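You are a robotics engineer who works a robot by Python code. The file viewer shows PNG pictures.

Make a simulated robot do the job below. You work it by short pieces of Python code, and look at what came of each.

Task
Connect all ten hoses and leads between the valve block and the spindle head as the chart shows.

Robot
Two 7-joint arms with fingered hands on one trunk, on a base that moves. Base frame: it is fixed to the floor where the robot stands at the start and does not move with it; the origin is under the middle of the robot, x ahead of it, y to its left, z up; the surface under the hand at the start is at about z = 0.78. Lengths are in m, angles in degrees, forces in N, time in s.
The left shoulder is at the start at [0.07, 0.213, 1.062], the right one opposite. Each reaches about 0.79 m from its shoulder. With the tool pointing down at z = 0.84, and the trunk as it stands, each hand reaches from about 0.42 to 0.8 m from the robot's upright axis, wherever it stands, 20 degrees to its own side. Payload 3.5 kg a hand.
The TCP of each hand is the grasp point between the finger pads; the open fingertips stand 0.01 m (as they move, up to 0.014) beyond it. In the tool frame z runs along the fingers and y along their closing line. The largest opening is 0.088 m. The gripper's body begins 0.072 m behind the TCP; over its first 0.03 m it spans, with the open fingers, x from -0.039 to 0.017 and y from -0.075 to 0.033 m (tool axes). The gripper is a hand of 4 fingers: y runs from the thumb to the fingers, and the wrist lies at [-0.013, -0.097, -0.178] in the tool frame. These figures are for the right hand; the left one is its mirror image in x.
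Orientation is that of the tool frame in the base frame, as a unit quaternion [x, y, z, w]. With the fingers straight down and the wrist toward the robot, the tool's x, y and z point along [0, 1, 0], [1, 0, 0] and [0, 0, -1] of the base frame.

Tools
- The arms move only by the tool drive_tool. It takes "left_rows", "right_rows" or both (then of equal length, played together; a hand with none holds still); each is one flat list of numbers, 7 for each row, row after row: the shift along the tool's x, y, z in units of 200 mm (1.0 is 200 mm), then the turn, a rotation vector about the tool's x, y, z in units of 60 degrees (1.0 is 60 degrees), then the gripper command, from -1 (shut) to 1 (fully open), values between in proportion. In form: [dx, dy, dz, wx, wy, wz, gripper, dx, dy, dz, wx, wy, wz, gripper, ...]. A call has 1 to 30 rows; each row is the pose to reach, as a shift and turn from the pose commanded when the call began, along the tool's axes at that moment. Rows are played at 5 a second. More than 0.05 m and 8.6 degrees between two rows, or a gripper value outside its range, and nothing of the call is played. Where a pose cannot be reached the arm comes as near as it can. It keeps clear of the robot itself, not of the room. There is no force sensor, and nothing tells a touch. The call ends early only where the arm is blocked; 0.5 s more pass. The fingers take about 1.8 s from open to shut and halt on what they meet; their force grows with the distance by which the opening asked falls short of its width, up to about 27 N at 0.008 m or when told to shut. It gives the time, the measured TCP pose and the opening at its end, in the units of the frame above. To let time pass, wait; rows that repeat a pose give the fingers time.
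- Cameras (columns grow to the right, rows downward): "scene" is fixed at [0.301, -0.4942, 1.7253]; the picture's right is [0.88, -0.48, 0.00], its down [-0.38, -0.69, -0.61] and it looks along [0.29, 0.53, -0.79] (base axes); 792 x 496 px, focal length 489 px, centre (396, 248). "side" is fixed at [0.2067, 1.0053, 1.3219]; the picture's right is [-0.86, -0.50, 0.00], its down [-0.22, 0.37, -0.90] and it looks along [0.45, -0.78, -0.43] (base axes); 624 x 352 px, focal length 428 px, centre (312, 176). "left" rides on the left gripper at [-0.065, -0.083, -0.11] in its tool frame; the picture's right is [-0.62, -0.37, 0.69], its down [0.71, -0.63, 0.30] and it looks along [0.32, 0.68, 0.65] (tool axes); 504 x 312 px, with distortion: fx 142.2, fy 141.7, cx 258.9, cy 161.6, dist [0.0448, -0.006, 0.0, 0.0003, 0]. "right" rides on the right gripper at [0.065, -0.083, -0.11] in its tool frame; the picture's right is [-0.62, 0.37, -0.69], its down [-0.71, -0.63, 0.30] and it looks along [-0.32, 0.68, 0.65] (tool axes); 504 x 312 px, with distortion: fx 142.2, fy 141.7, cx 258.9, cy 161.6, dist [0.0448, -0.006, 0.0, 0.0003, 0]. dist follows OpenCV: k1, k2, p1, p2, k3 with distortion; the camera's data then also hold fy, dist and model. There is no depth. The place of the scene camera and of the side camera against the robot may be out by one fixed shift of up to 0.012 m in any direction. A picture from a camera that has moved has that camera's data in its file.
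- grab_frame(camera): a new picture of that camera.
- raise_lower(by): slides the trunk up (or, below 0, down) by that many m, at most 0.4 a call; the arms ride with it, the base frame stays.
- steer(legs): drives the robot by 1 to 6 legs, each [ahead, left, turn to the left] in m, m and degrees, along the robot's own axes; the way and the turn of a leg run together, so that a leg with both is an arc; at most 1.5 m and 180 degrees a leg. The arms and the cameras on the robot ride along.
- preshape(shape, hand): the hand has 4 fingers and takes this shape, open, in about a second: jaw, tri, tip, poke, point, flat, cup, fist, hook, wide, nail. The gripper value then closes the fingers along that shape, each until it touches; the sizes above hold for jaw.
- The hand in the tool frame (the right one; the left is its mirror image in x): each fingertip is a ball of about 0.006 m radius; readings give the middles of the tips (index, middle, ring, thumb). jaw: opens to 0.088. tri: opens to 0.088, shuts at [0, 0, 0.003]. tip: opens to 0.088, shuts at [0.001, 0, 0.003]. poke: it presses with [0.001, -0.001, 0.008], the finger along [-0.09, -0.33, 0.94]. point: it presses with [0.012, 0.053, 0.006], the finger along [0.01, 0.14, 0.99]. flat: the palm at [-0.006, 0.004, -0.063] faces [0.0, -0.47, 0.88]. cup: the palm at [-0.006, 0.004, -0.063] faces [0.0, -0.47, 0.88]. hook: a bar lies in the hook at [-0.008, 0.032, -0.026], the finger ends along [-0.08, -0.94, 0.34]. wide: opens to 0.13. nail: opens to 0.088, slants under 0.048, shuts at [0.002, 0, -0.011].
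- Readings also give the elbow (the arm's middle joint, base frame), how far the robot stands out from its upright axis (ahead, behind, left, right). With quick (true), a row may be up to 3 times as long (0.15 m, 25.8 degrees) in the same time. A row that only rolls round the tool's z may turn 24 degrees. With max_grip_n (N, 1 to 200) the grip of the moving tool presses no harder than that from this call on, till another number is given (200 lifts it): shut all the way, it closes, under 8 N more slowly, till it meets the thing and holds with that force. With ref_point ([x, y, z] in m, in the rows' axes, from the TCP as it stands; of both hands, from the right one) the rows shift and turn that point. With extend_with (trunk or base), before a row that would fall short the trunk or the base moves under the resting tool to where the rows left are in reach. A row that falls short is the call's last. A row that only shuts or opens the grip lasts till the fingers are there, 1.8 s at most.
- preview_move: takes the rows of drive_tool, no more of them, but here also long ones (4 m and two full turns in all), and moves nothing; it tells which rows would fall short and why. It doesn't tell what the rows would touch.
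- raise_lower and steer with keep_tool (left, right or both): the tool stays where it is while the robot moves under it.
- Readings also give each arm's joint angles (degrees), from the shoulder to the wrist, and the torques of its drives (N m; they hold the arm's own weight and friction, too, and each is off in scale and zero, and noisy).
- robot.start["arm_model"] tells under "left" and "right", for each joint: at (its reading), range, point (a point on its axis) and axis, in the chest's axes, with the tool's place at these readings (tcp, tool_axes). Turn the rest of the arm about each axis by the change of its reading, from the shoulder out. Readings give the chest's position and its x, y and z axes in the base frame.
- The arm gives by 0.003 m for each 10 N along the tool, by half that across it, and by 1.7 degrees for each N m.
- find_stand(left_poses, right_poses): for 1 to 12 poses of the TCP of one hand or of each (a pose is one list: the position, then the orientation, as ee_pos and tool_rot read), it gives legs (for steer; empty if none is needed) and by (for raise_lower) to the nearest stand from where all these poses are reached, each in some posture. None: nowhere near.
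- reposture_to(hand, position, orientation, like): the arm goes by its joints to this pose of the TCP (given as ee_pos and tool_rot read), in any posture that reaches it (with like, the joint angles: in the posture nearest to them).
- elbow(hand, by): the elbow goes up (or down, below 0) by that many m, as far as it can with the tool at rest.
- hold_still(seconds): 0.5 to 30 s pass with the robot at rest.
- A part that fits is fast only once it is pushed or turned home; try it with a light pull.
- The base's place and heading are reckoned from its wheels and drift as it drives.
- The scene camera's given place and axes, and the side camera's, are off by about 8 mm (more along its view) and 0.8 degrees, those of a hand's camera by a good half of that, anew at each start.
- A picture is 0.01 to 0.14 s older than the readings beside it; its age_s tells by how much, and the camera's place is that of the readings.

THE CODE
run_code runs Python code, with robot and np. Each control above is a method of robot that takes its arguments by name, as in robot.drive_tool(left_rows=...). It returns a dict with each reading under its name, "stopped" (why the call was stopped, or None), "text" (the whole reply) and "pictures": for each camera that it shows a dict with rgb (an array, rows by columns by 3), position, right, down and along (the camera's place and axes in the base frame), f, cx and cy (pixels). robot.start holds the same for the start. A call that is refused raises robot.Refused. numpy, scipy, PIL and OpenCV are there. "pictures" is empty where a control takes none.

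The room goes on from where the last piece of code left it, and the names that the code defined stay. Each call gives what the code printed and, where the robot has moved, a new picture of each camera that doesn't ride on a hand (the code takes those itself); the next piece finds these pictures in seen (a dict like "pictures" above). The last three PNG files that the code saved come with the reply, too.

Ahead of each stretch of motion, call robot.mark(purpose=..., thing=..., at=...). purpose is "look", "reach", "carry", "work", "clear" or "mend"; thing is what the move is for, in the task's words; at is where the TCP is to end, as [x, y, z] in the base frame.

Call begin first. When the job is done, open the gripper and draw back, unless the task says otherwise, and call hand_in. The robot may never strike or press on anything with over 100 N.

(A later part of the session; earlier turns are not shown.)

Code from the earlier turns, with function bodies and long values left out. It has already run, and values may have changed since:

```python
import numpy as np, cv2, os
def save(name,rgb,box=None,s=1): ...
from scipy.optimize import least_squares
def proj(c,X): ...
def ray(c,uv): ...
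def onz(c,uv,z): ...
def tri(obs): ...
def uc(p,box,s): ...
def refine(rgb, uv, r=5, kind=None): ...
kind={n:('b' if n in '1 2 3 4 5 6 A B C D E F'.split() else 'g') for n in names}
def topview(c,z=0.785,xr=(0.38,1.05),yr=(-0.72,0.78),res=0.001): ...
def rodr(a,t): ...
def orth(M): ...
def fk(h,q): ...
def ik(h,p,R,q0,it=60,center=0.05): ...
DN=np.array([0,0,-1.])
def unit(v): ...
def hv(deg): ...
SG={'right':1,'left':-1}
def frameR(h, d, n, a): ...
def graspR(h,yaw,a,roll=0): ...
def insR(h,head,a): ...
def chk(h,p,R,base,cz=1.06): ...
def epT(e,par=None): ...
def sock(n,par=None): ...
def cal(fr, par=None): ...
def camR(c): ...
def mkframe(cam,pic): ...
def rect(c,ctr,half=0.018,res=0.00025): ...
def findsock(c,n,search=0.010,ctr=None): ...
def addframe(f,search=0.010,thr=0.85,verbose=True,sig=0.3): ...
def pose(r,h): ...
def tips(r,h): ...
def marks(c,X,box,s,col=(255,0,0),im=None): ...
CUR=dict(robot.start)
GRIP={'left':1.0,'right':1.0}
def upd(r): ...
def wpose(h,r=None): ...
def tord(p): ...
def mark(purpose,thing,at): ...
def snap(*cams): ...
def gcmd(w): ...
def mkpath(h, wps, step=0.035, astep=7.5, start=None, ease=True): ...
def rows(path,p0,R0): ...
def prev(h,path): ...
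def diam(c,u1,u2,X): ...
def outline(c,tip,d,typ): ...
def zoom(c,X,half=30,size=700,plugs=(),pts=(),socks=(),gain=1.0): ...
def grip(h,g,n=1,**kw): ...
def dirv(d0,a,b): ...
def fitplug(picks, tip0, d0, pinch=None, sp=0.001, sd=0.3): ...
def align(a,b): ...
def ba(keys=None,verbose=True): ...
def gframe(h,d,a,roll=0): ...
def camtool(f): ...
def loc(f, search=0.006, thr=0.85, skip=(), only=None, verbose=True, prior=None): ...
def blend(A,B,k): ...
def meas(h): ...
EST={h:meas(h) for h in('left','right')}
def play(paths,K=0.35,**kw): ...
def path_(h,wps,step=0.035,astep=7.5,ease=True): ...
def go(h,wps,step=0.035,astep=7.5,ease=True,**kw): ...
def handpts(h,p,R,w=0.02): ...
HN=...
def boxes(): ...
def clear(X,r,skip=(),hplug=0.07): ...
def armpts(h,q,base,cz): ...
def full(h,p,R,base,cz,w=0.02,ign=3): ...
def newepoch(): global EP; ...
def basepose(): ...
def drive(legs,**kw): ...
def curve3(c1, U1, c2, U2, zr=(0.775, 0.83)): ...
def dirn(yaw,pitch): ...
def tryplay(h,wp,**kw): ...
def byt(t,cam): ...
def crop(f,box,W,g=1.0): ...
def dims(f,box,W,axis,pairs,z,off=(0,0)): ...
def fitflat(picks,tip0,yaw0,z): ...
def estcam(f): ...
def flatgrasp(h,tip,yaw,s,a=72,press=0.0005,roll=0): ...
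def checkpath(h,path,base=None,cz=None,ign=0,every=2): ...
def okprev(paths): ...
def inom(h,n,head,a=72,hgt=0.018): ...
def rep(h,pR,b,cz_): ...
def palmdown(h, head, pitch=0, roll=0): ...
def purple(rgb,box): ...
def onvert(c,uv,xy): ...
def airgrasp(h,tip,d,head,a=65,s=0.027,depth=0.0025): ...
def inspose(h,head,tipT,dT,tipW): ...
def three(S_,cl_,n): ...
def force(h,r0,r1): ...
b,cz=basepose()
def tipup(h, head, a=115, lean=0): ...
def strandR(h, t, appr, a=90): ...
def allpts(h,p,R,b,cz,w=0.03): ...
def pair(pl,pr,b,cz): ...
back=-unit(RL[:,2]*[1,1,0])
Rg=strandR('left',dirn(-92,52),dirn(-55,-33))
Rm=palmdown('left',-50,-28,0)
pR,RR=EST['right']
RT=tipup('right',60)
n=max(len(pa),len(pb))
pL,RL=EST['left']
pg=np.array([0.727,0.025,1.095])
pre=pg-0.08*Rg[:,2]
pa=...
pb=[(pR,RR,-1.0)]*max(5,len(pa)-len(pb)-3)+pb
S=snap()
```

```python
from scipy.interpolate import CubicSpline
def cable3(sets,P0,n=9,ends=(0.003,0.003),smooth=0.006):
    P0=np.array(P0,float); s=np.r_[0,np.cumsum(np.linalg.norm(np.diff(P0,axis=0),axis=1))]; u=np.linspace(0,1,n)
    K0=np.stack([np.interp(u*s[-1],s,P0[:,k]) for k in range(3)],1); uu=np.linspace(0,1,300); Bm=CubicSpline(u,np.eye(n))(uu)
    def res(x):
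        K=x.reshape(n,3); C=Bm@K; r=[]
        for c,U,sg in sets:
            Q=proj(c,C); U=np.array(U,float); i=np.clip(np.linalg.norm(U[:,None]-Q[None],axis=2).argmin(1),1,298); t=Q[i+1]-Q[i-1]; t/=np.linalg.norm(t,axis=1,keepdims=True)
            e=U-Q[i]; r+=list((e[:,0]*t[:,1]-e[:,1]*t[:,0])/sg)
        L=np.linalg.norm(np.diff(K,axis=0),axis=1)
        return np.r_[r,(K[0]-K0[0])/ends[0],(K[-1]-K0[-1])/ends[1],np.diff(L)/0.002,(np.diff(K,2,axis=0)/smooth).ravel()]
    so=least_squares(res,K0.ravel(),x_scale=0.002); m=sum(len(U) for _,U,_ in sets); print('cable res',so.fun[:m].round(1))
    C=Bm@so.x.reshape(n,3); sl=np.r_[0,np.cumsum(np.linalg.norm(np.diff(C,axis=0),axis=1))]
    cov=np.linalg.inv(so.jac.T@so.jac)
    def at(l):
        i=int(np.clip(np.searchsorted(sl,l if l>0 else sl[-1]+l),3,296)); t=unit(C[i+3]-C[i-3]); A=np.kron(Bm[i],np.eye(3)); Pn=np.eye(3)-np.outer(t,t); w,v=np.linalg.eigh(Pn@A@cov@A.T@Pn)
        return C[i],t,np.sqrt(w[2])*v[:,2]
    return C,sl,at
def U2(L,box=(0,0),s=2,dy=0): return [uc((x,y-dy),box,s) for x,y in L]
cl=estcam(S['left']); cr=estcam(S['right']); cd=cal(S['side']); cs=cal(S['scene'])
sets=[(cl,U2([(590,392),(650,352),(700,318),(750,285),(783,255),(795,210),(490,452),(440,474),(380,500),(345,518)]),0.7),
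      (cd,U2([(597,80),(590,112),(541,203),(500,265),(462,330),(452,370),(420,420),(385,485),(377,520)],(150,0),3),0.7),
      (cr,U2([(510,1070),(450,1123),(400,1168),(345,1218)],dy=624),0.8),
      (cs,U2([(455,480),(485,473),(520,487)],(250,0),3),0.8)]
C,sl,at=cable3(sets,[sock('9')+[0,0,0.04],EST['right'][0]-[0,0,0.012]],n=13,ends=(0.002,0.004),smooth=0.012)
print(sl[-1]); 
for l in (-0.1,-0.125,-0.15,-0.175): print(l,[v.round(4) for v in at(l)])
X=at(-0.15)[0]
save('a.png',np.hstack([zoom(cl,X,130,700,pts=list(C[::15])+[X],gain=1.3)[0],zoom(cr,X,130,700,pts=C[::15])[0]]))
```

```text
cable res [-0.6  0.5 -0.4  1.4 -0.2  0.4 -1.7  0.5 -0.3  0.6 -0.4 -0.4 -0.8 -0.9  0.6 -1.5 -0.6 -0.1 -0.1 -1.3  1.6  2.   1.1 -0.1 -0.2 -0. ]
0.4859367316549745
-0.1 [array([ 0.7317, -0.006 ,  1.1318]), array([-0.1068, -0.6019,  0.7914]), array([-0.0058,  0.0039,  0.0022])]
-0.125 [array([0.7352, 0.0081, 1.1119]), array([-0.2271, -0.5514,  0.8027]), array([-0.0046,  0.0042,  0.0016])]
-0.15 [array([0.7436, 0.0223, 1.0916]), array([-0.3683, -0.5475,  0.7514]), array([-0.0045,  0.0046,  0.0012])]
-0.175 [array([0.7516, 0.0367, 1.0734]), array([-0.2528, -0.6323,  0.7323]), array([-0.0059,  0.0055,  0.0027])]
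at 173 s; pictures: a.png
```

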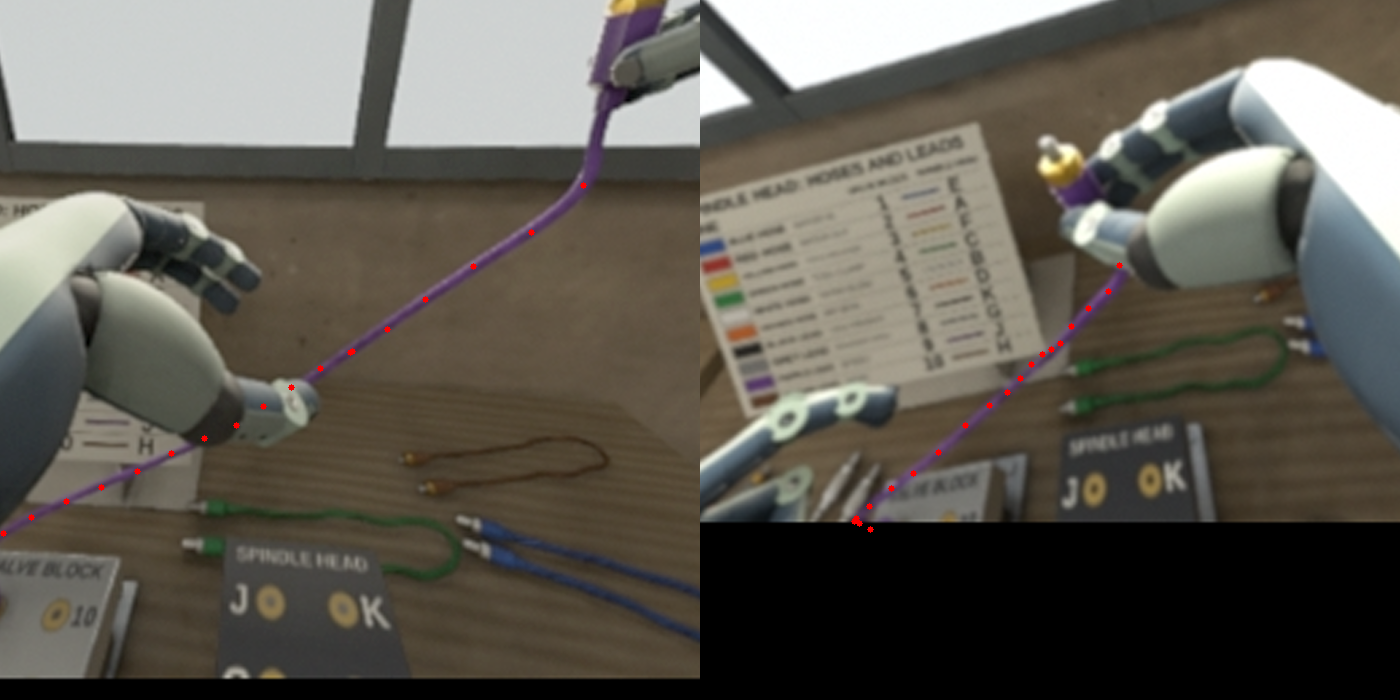

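```python
from scipy.ndimage import map_coordinates
def ridge(c,U,w=5,m=1.5):
    # refine picks square to the polyline by contrast against the ground on both sides
    U=np.array(U,float); T=np.gradient(U,axis=0); T/=np.linalg.norm(T,axis=1,keepdims=True); out=[]; k=np.arange(-w,w+.01,0.25); im=c['rgb'].astype(float)
    for u,t in zip(U,T):
        n=np.array([-t[1],t[0]]); pr=0
        for a in np.arange(-m,m+.01,0.75):
            Q=u+a*t+k[:,None]*n; pr=pr+np.stack([map_coordinates(im[...,j],[Q[:,1],Q[:,0]],order=1) for j in range(3)],1)
        f=(k+w)[:,None]/(2*w); d=np.linalg.norm(pr-(pr[:3].mean(0)*(1-f)+pr[-3:].mean(0)*f),axis=1); d=np.clip(d-0.35*d.max(),0,None)
        out.append(u+n*(d@k)/d.sum())
    return np.array(out)
def cgrasp(h,X,t,appr,depth=0.003):
    R=strandR(h,t,appr); return X+depth*R[:,2]-R@np.array([0,0,0.003]),R
def line3(sets,X0,t0,sp=0.01,sd=0.2):
    t0=unit(t0); e1=unit(np.cross(t0,[1,0.01,0])); e2=np.cross(t0,e1)
    def res(x):
        X=X0+x[0]*e1+x[1]*e2; t=unit(t0+x[2]*e1+x[3]*e2); r=[]
        for c,U,sg in sets:
            n=unit(np.cross(X-c['position'],t)); r+=list((ray(c,U)@n)*c['f']/sg)
        return np.r_[r,x[:2]/sp,x[2:]/sd]
    s=least_squares(res,np.zeros(4),x_scale=[.001,.001,.02,.02]); cov=np.linalg.inv(s.jac.T@s.jac); w,v=np.linalg.eigh(cov[:2,:2])
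    print('line res',s.fun[:-4].round(1),'sd mm',(1000*np.sqrt(w[1])*(v[0,1]*e1+v[1,1]*e2)).round(1))
    return X0+s.x[0]*e1+s.x[1]*e2,unit(t0+s.x[2]*e1+s.x[3]*e2)
UL=ridge(cl,U2([(600,385),(625,368),(650,352),(675,335),(700,318)]),5); UR=ridge(cr,U2([(470,1105),(450,1123),(425,1146),(400,1168)],dy=624),4); UD=ridge(cd,U2([(536,211),(525,227),(512,246)],(150,0),3),3)
X,t=line3([(cl,UL,0.5),(cr,UR,0.7),(cd,UD,0.7)],at(-0.15)[0],at(-0.14)[1]); print(X,t)
pgr,Rg=cgrasp('left',X,t,dirn(-55,-33))
mark('reach','purple lead, near its free end',pgr)
go('left',[(pgr-0.02*Rg[:,2],Rg,gcmd(0.04))],step=0.025)
S2=snap('left','right'); cl2=estcam(S2['left']); cr2=estcam(S2['right'])
save('a.png',np.hstack([zoom(cl2,X,70,700,pts=[X+s*t for s in (-.04,-.02,0,.02,.04)],gain=1.4)[0],zoom(cr2,X,70,700,pts=[X+s*t for s in (-.04,-.02,0,.02,.04)])[0]]))
```

```text
line res [ 0.5  0.3  0.2 -0.3 -0.1 -1.  -1.5 -0.9  0.3  0.8  0.7  0.8] sd mm [-2.2  2.3  0.6]
[0.7435 0.0241 1.0928] [-0.3618 -0.4663  0.8073]
left at [0.7349 0.0404 1.0978] err mm [-0.7 -1.  -1.4] deg [ 0.1  0.  -0.2] open 0.0402 q [ 91  43  97 108   6  30 -34] t 175.0
at 176 s; pictures: scene, side, a.png
```

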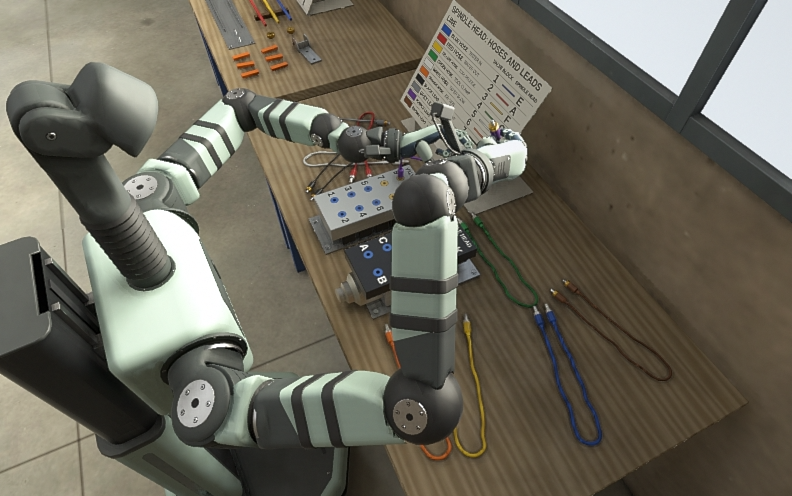

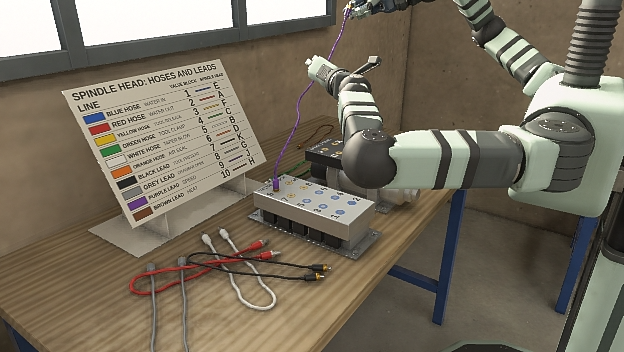

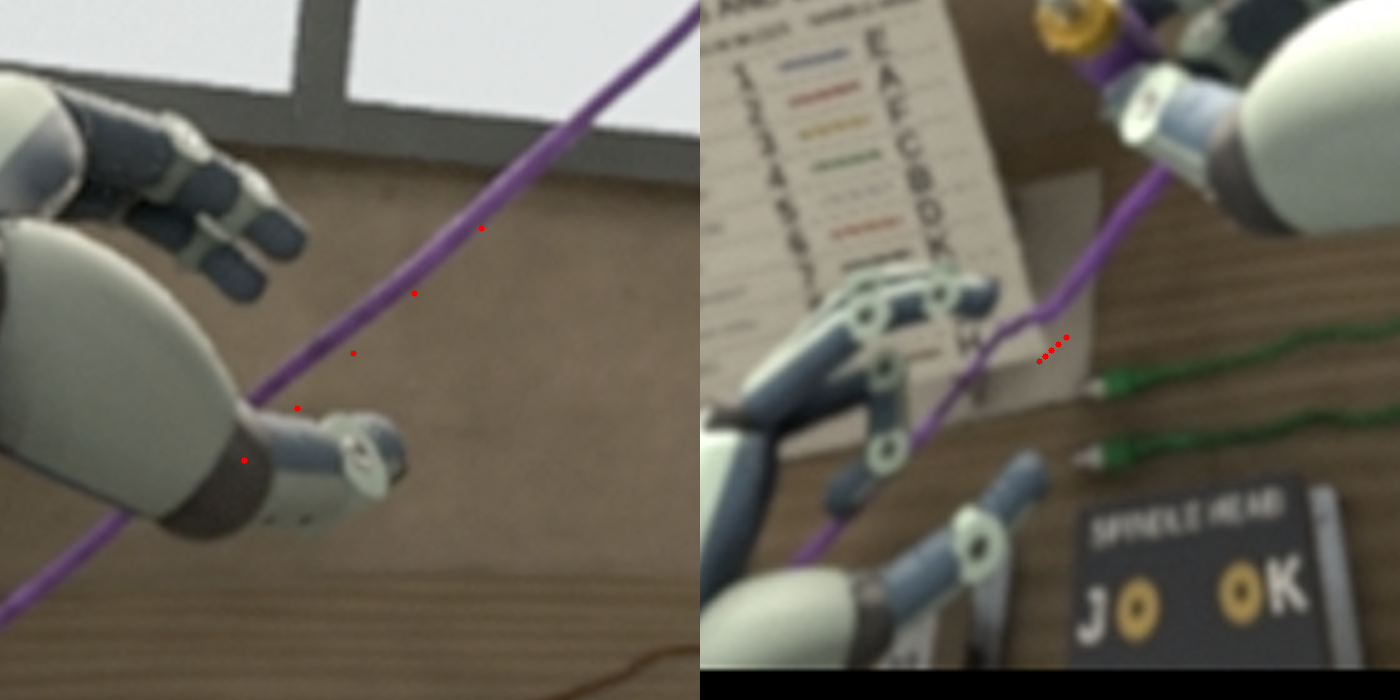

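```python
F=[snap('left','right') for i in range(4)]
print([f['left']['rd']['time_s'] for f in F],[f['left'].get('age_s') for f in F])
P5=[X+s*t for s in (-.04,-.02,0,.02,.04)]
save('a.png',np.vstack([np.hstack([zoom(estcam(f['left']),X,50,380,pts=P5,gain=1.4)[0] for f in F]),np.hstack([zoom(estcam(f['right']),X,50,380,pts=P5)[0] for f in F])]))
print(robot.grab_frame(camera='side')['time_s'] if 'time_s' in robot.grab_frame(camera='side') else robot.grab_frame(camera='side').keys())
```

```text
[175.0, 175.0, 175.0, 175.0] [0.102, 0.102, 0.102, 0.102]
dict_keys(['stopped', 'text', 'taken', 'pictures'])
at 176 s; pictures: a.png
```

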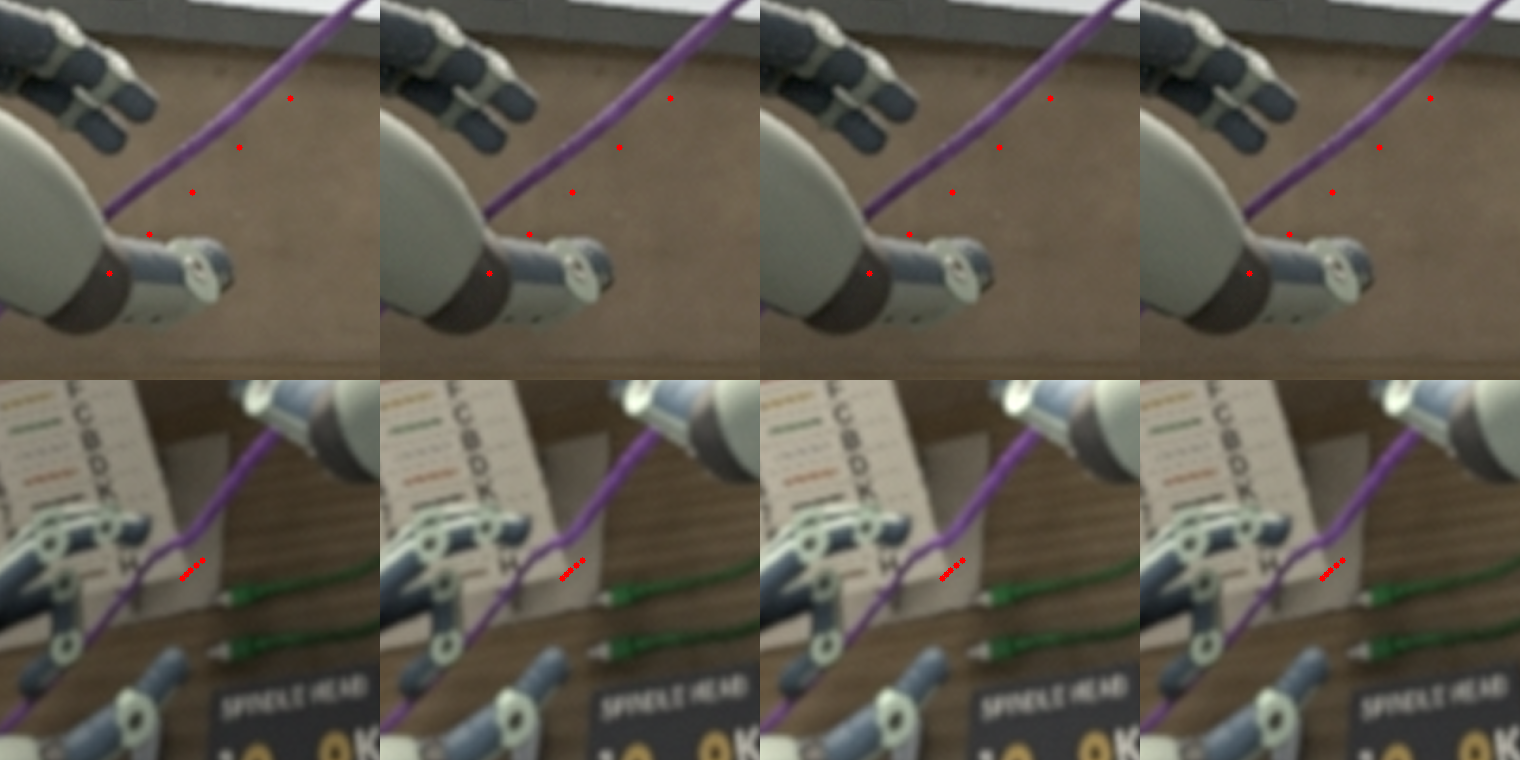

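```python
S=snap(); cl=estcam(S['left']); cr=estcam(S['right']); cd=cal(S['side']); cs=cal(S['scene'])
i1,m1=zoom(cl,X,70,600,gain=1.4); i2,m2=zoom(cr,X,50,600); i3,m3=zoom(cd,X,50,600)
save('a.png',np.hstack([i1,i2,i3]))
```

```text
at 176 s; pictures: a.png
```

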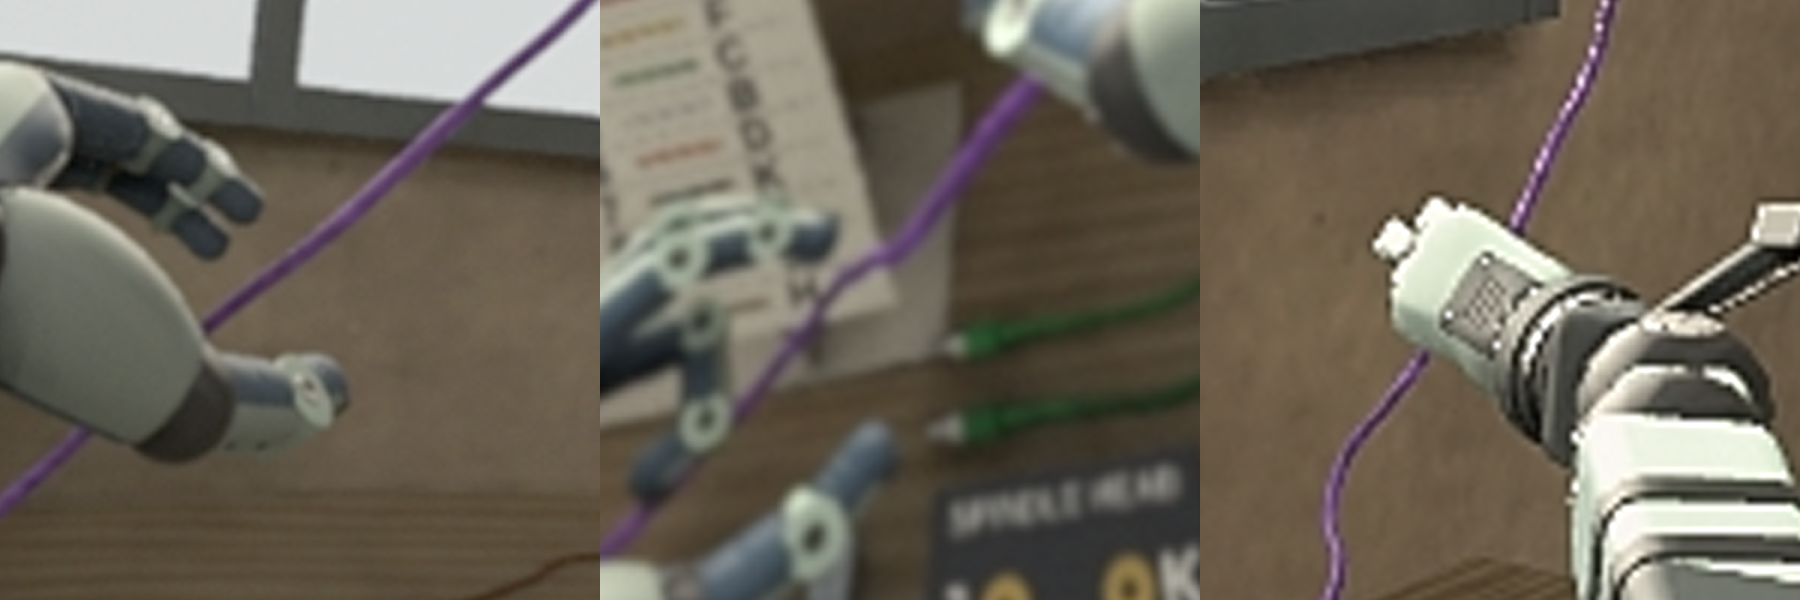

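```python
def MP(m,L,dx=0,dy=0): return [m((x-dx,y-dy)) for x,y in L]
sets=[(cl,ridge(cl,MP(m1,[(20,485),(50,460),(225,315),(265,282),(300,255),(350,213),(400,167),(460,112),(540,42)]),5),0.6),
      (cr,MP(m2,[(1010,110),(960,180),(920,230),(885,253),(850,274),(815,315),(770,380),(742,412),(620,532)],600),0.7),
      (cd,MP(m3,[(1602,25),(1588,70),(1555,140),(1522,210),(1415,368),(1385,405),(1345,455),(1331,510),(1335,580)],1200),0.7)]
C,sl,at=cable3(sets,[sock('9')+[0,0,0.04],EST['right'][0]-[0,0,0.012]],n=15,ends=(0.002,0.004),smooth=0.007)
p,R=EST['left']; print(sl[-1])
for l in (-0.11,-0.13,-0.15,-0.17,-0.19): X_,t_,e_=at(l); print(l,X_.round(4),t_.round(2),'tool',(R.T@(X_-p)*1000).round(1),(R.T@t_).round(2),'sd',(R.T@e_*1000).round(1))
X=at(-0.15)[0]
save('a.png',np.hstack([zoom(c,X,hh,600,pts=list(C[::8])+[X+0.0],gain=1.3)[0] for c,hh in((cl,70),(cr,50),(cd,50))]))
```

```text
cable res [ 0.1 -0.4  0.3 -0.3  0.1  0.6  0.4  0.7 -0.5 -0.2 -1.3 -1.7 -0.1 -0.1 -0.5 -0.3  0.8  0.4  0.8  0.2  1.4  0.1 -0.4 -0.1  1.4  0.6 -1.4]
0.48321321654913246
-0.11 [0.7435 0.0013 1.1318] [-0.16 -0.62  0.77] tool [-42.2  15.4  26.7] [-0.97  0.12  0.22] sd [-0.6 -1.3 -2.1]
-0.13 [0.7477 0.0134 1.1156] [-0.26 -0.57  0.78] tool [-22.   13.3  23.2] [-0.99  0.05  0.14] sd [-0.4 -1.5 -2.2]
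-0.15 [0.7537 0.0244 1.1013] [-0.36 -0.58  0.73] tool [-3.1 13.5 20.6] [-0.99 -0.06  0.13] sd [-0.2 -1.1 -1.8]
-0.17 [0.7616 0.0362 1.0861] [-0.38 -0.55  0.75] tool [17.4 15.  18.5] [-0.99 -0.06  0.08] sd [-0.1 -1.2 -2. ]
-0.19 [0.7694 0.0471 1.0704] [-0.38 -0.52  0.76] tool [38.  16.  17.2] [-1.   -0.05  0.05] sd [-0.1 -0.9 -3.1]
at 176 s; pictures: a.png
```

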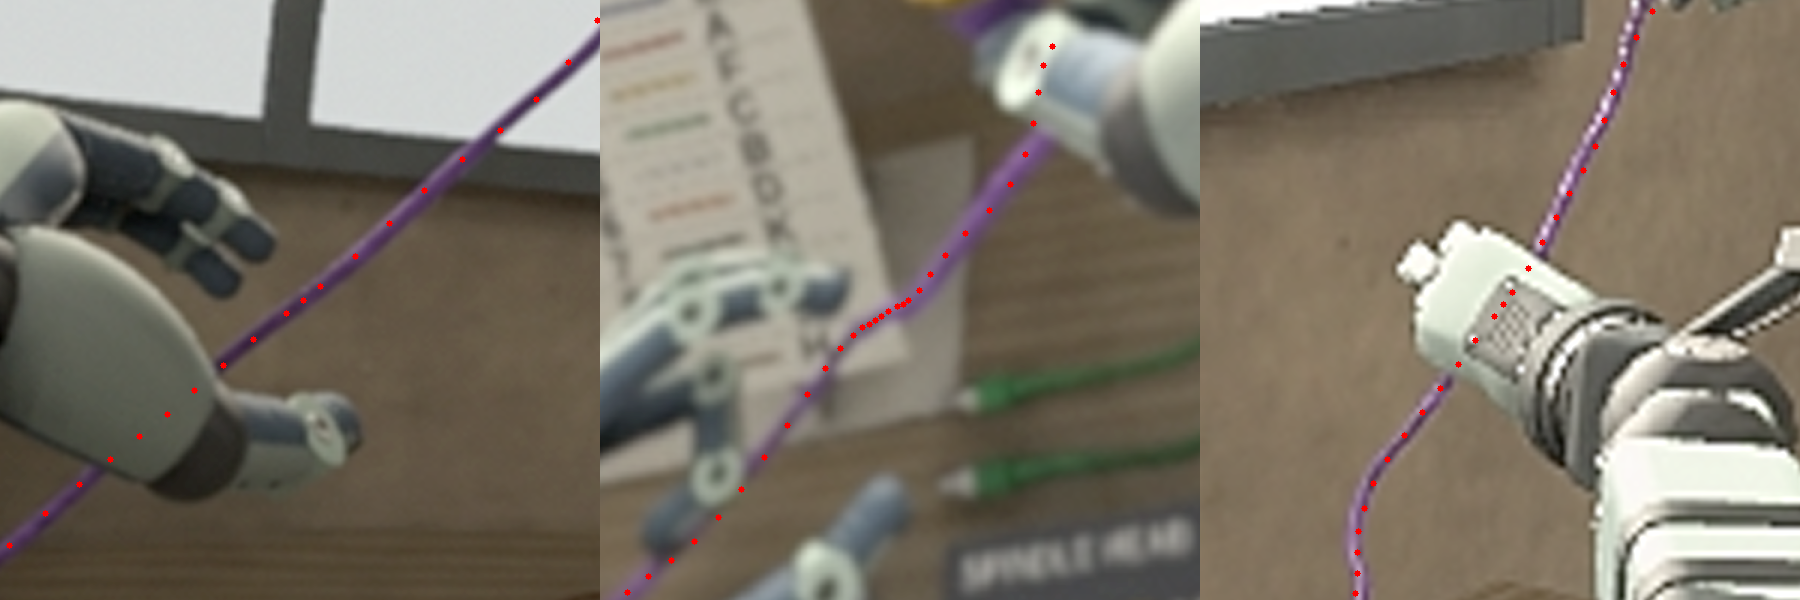

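```python
X,t,_=at(-0.15)
pgr,Rg=cgrasp('left',X,t,dirn(-55,-33),depth=0.0035)
mark('reach','purple lead, near its free end',pgr)
go('left',[(pgr-0.008*Rg[:,2],Rg,gcmd(0.034)),(pgr,Rg,gcmd(0.026))],step=0.012)
grip('left',-1,n=2,max_grip_n=10)
print(CUR['left_fingertips'])
S=snap('left','right'); cl=estcam(S['left']); cr=estcam(S['right'])
save('a.png',np.hstack([zoom(cl,X,50,600,gain=1.4)[0],zoom(cr,X,50,600)[0]]))
```

```text
left at [0.753  0.0233 1.1018] err mm [-0.9 -0.7  0.8] deg [-0.1 -0.2 -0.3] open 0.0277 q [ 96  38  96 102  13  31 -35] t 177.2
left open 0.0 tips [[-0.0076, 0.0001, 0.0027], [0.0001, -0.0082, 0.0024]] t 179.3
[[-0.0076, 0.0001, 0.0027], [0.0064, 0.0004, 0.0038], [0.021, -0.006, -0.0488], [0.0001, -0.0082, 0.0024]]
at 180 s; pictures: scene, side, a.png
```

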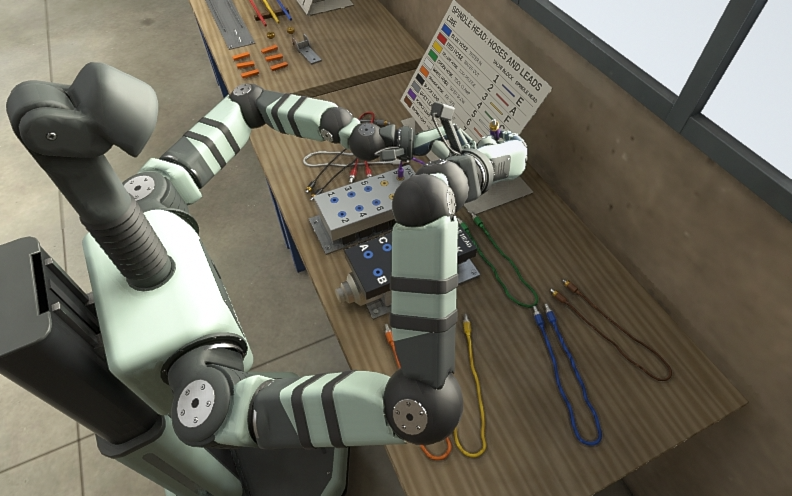

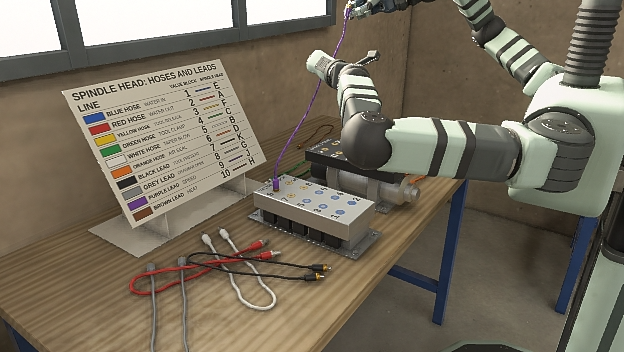

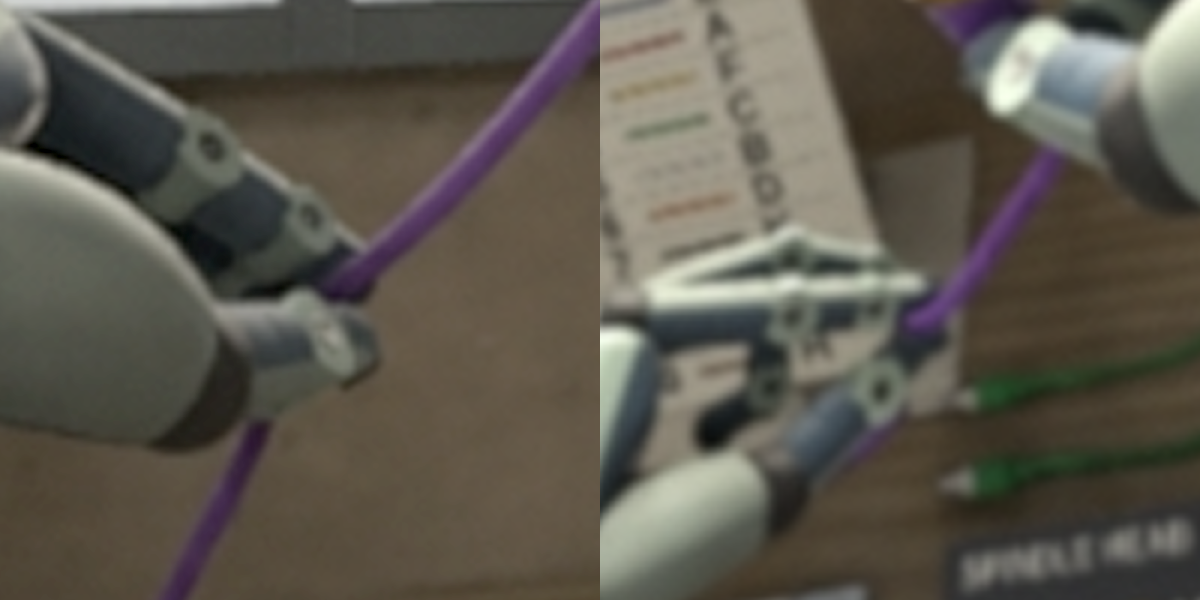

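```python
RH=strandR('left',dirn(-90,-10),dirn(0,-42)); pH=np.array([0.745,0.10,1.115])
pa=path_('left',[(pH,RH,None)],step=0.02,astep=7.5)
pR,RR=EST['right']
pb=path_('right',[(np.array([0.735,-0.025,1.165]),RR,None),(np.array([0.742,-0.005,1.10]),RR,None)],step=0.012)
def sync(pa,pb):
    # stretch the shorter path to the length of the longer
    def rs(p,n,h):
        P=[(EST[h][0],EST[h][1],GRIP[h])]+p; out=[]
        for u in np.linspace(0,len(p),n+1)[1:]:
            i=min(int(u),len(p)-1); k=u-i; out.append((*blend(P[i][:2],P[i+1][:2],k),P[i][2]+k*(P[i+1][2]-P[i][2])))
        return out
    n=max(len(pa),len(pb)); return rs(pa,n,'left'),rs(pb,n,'right')
def show(pa,pb,ev=3):
    b,cz=basepose(); n=max(len(pa),len(pb))
    for i in list(range(0,n-1,ev))+[n-1]:
        A=pa[min(i,len(pa)-1)];B=pb[min(i,len(pb)-1)]; print(i,A[0].round(3),B[0].round(3),'d %.3f'%np.linalg.norm(A[0]-B[0]),pair(A[:2],B[:2],b,cz)[0])
pa,pb=sync(pa,pb); show(pa,pb); print(okprev({'left':pa,'right':pb}))
```

```text
0 [0.753 0.026 1.102] [ 0.721 -0.053  1.226] d 0.151 L m41 e0.000 R m20 e0.000 gap 0.120 idx1/mid
3 [0.751 0.043 1.105] [ 0.728 -0.039  1.198] d 0.126 L m39 e0.000 R m21 e0.000 gap 0.092 idx3/th
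6 [0.749 0.062 1.108] [ 0.735 -0.026  1.167] d 0.107 L m38 e0.000 R m24 e0.000 gap 0.072 idx3/th
9 [0.747 0.081 1.112] [ 0.739 -0.015  1.135] d 0.099 L m34 e0.000 R m26 e0.000 gap 0.069 idx3/th
12 [0.745 0.097 1.115] [ 0.742 -0.006  1.104] d 0.104 L m24 e0.000 R m28 e0.000 gap 0.063 cam/flange
13 [0.745 0.1   1.115] [ 0.742 -0.005  1.1  ] d 0.106 L m23 e0.000 R m28 e0.000 gap 0.061 cam/flange
True
at 184 s; pictures: scene, side
```

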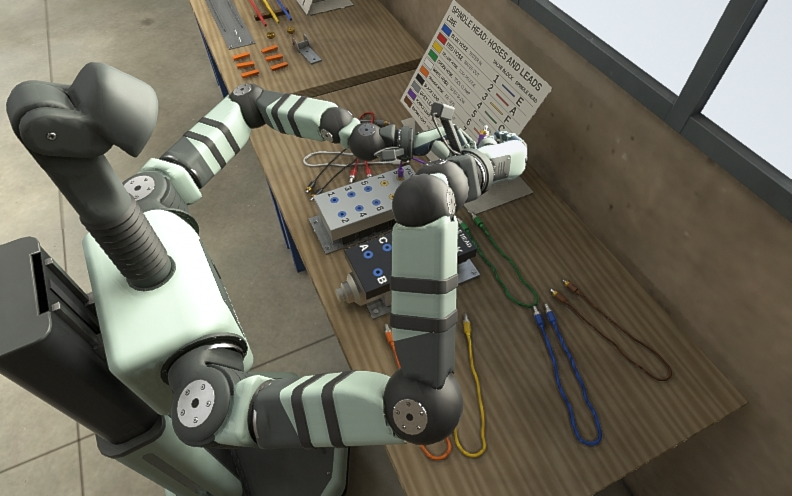

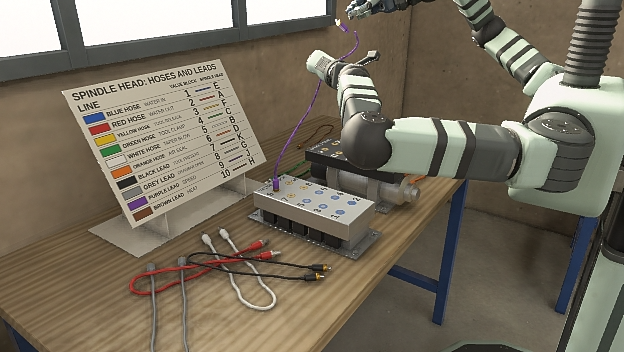

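```python
pH=np.array([0.745,0.10,1.11])
pa=path_('left',[(pH,RH,None)],step=0.02,astep=7.5)
pJ,RJ=inom('right','J',48,65,0.05); preR=pJ-0.07*hv(48)+[0,0,0.012]
pb=path_('right',[(np.array([0.685,-0.085,1.12]),palmdown('right',54,-25,0),gcmd(0.02)),(preR,RJ,gcmd(0.034))],step=0.03,astep=8.2)
checkpath('right',pb); show(pa,pb)
if okprev({'left':pa,'right':pb}):
    mark('reach','free purple plug',preR); play({'left':pa,'right':pb})
```

```text
right rows 23 min margin 18 ikerr 0.000 closest 0.048 ('idx', 'spindle', 22)
0 [0.753 0.027 1.102] [ 0.718 -0.058  1.226] d 0.155 L m41 e0.000 R m20 e0.000 gap 0.126 idx1/mid
3 [0.751 0.05  1.104] [ 0.706 -0.075  1.202] d 0.164 L m38 e0.000 R m14 e0.000 gap 0.123 cam/th1
6 [0.748 0.074 1.107] [ 0.696 -0.083  1.172] d 0.177 L m37 e0.000 R m10 e0.000 gap 0.119 cam/th1
9 [0.745 0.097 1.11 ] [ 0.688 -0.085  1.138] d 0.193 L m24 e0.000 R m26 e0.000 gap 0.118 cam/th
12 [0.745 0.1   1.11 ] [ 0.683 -0.083  1.101] d 0.193 L m23 e0.000 R m39 e0.000 gap 0.100 cam/idx1
15 [0.745 0.1   1.11 ] [ 0.678 -0.066  1.059] d 0.186 L m23 e0.000 R m38 e0.000 gap 0.071 cam/idx2
18 [0.745 0.1   1.11 ] [ 0.675 -0.036  1.013] d 0.181 L m23 e0.000 R m36 e0.000 gap 0.070 cam/idx2
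21 [0.745 0.1   1.11 ] [0.674 0.    0.967] d 0.188 L m23 e0.000 R m33 e0.000 gap 0.076 cam/knR
22 [0.745 0.1   1.11 ] [0.674 0.006 0.96 ] d 0.191 L m23 e0.000 R m32 e0.000 gap 0.080 cam/knR
left at [0.7452 0.0998 1.1098] err mm [ 0.2 -0.2 -0.2] deg [ 0.3  0.  -0. ] open 0.0 q [117  22  90 103  78  58 -25] t 192.9
right at [0.6747 0.0078 0.9591] err mm [ 0.8  1.7 -0.5] deg [ 0.3 -0.  -0.1] open 0.0327 q [ 102   46   74   95   11  -39 -171] t 192.9
at 193 s; pictures: scene, side
```

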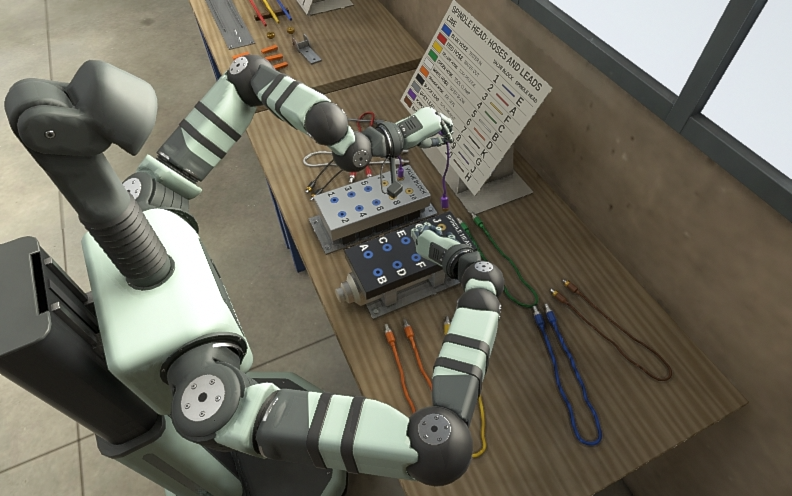

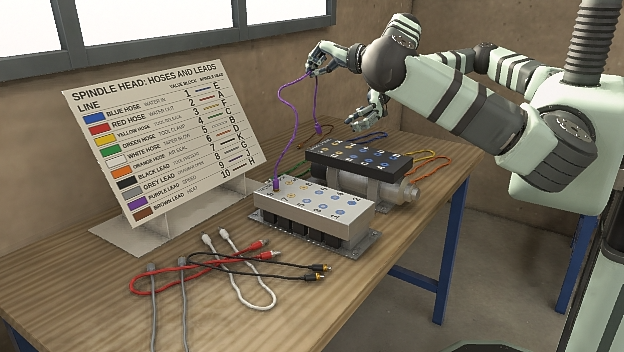

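```python
S=snap(); cl=estcam(S['left']); cr=estcam(S['right']); cd=cal(S['side']); cs=cal(S['scene'])
X,e=tri([(cs,np.array([444,203.])),(cd,np.array([317,129.]))]); print(X,e)
Z=[zoom(c,X,hh,450,gain=1.4) for c,hh in((cr,25),(cl,25),(cs,18),(cd,18))]
save('a.png',np.hstack([z[0] for z in Z])); save('b.png',np.hstack([S['left']['rgb'],S['right']['rgb']]),s=1.6)
print(CUR['right_elbow'])
```

```text
[0.7362 0.0757 0.9534] [array([ 0.4989, -0.6913]), array([0.5331, 0.4396])]
[0.4206, -0.3695, 1.1019]
at 196 s; pictures: a.png, b.png
```

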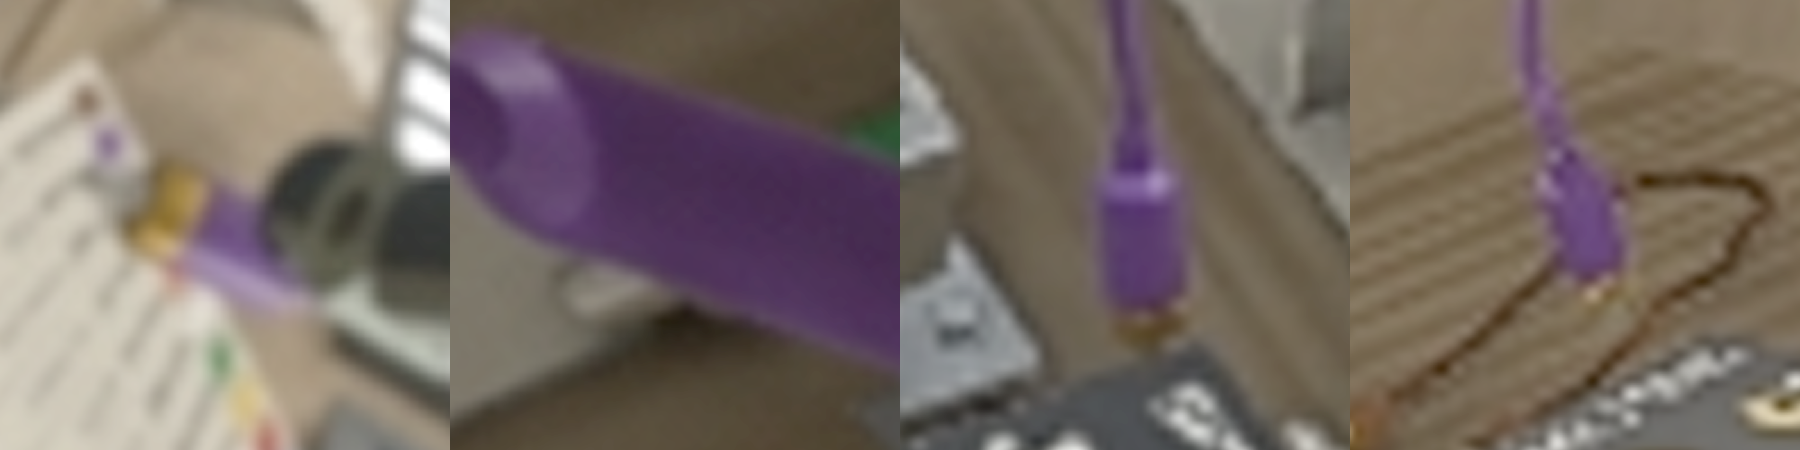

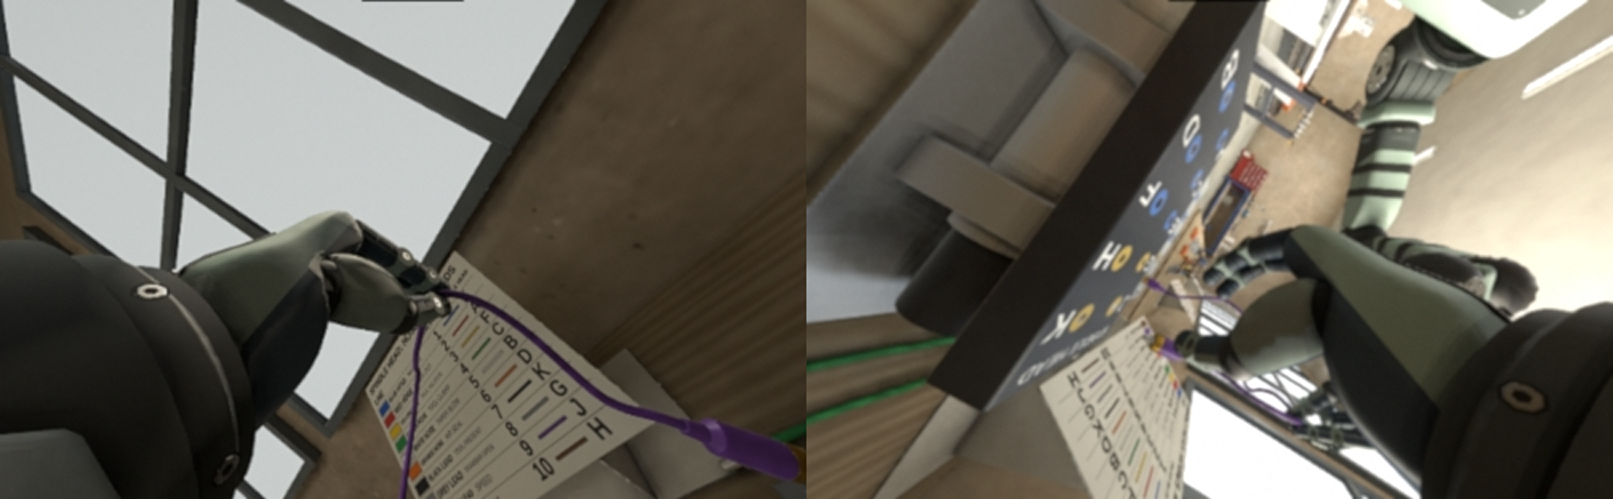

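```python
il,ml=zoom(cl,X,60,600,gain=1.4)
picks=[(cr,0.016,Z[0][1]((187,218)),0.6),(cr,None,Z[0][1]((260,255)),0.6),(cr,0.0,Z[0][1]((95,178)),1.2),
       (cs,0.038,Z[2][1]((238,180)),0.6),(cs,None,Z[2][1]((247,300)),0.4),(cd,None,Z[3][1]((212,170)),0.5),(cd,0.016,Z[3][1]((245,275)),0.7),
       (cl,0.038,Z[1][1]((70,120)),4),(cl,None,Z[1][1]((400,240)),3)]
tip,d=fitplug(picks,X-[0,0,0.027],DN,sd=0.5); print(tip,d,np.degrees(np.arccos(-d[2])), EST['left'][0]-tip)
save('a.png',np.hstack([zoom(c,X,hh,450,plugs=[(tip,d,'lead')],gain=1.4)[0] for c,hh in((cr,25),(cl,60),(cs,18),(cd,18))]))
```

```text
fit res [-0.9 -0.6  0.4  0.  -0.5  0.4 -0.5 -0.5 -0.6  0.1 -1.5 -0.9  0.3  0.5] sd mm [1.4 2.5 0.8] deg [2.4 5.7]
[0.7336 0.0627 0.9311] [-0.0863 -0.3841 -0.9193] 23.182538788265003 [0.0115 0.0372 0.1788]
at 196 s; pictures: a.png
```

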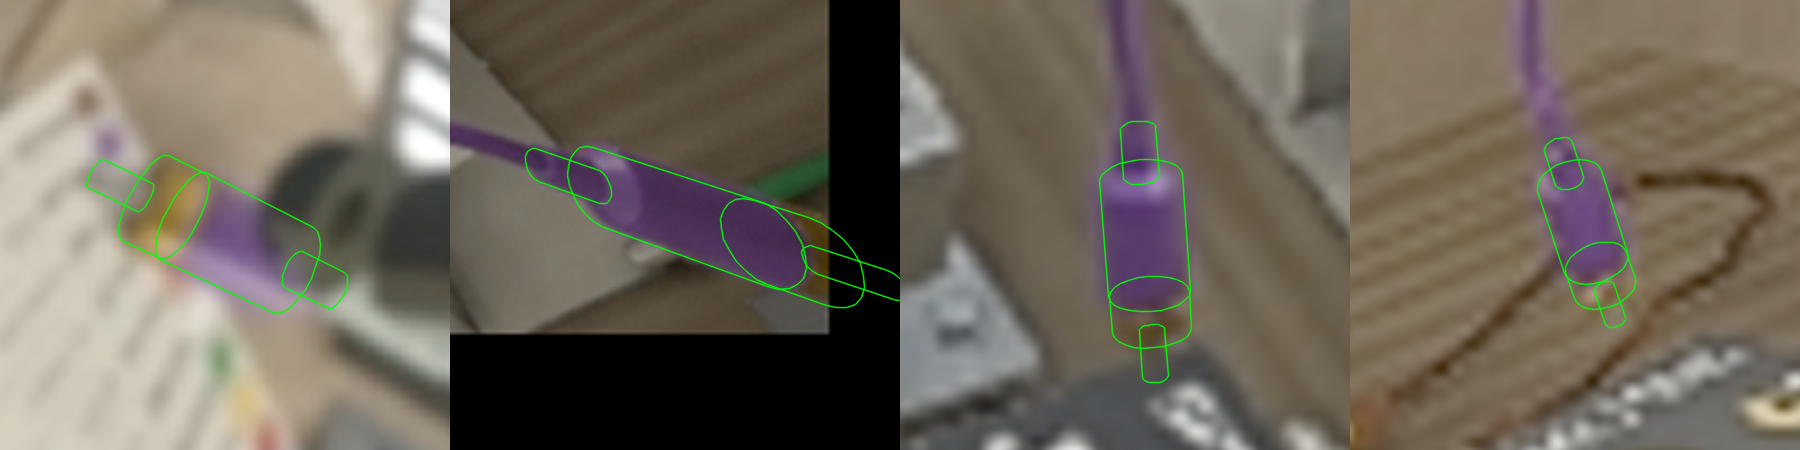

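```python
pg,Rg=airgrasp('right',tip,unit(d+0.25*DN),45,65,0.027)
pg=pg+0.027*(unit(d+0.25*DN)-d)
print(pg,rep('right',(pg,Rg),b,cz),pair(EST['left'],(pg,Rg),b,cz))
n_=unit(hv(45)-(hv(45)@d)*d)
mark('reach','free purple plug',pg)
tryplay('right',[(pg-0.028*n_,Rg,gcmd(0.034))],step=0.02,astep=6)
F=[snap('right','left','side')]
```

```text
[0.7351 0.074  0.957 ] m27 0.080 th2/spindle ('L m22 e0.000 R m27 e0.000 gap 0.065 th1/palm3', array([139.,  12.,  59., 105.,  61.,  44.,  -8.]), array([ 123.,    4.,   20.,   68.,  -41.,  -37., -120.]))
right at [0.7147 0.0568 0.966 ] err mm [-0.3 -0.  -0.1] deg [-0.2  0.1 -0.2] open 0.0327 q [ 117   24   60   81   15  -40 -157] t 197.1
at 197 s; pictures: scene, side
```

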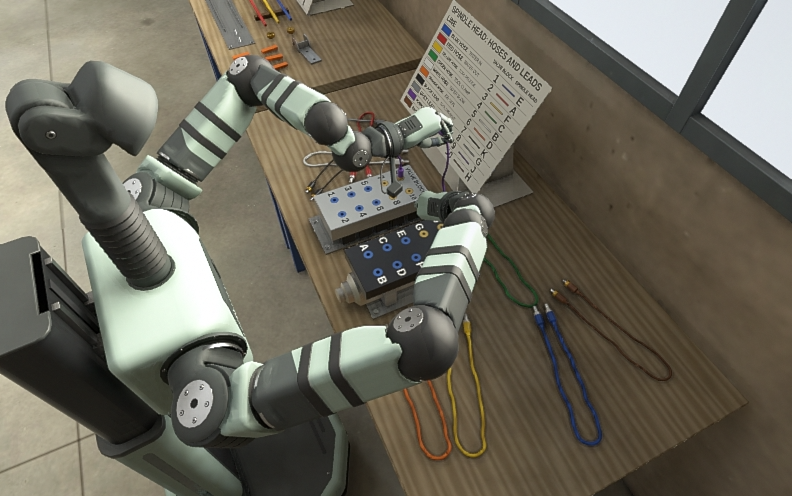

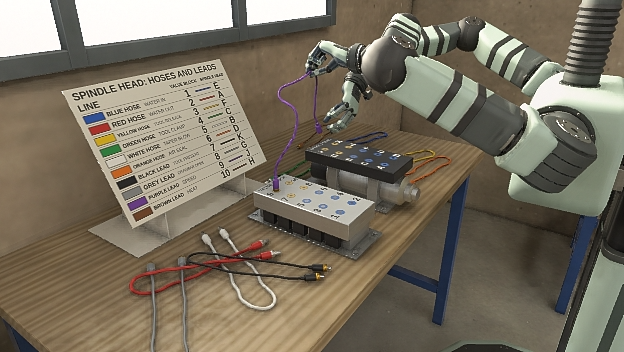

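```python
S=snap(); cl=estcam(S['left']); cr=estcam(S['right']); cd=cal(S['side']); cs=cal(S['scene'])
X=tip-0.024*d
Z=[zoom(c,X,hh,450,gain=1.4) for c,hh in((cr,25),(cl,60),(cs,18),(cd,18))]
A=[zoom(c,X,hh,450,plugs=[(tip,d,'lead')],gain=1.4)[0] for c,hh in((estcam(F[0]['right']),25),(estcam(F[0]['left']),60),(cl,60),(cal(F[0]['side']),18))]
save('a.png',np.vstack([np.hstack([z[0] for z in Z]),np.hstack(A)]))
```

```text
at 197 s; pictures: a.png
```

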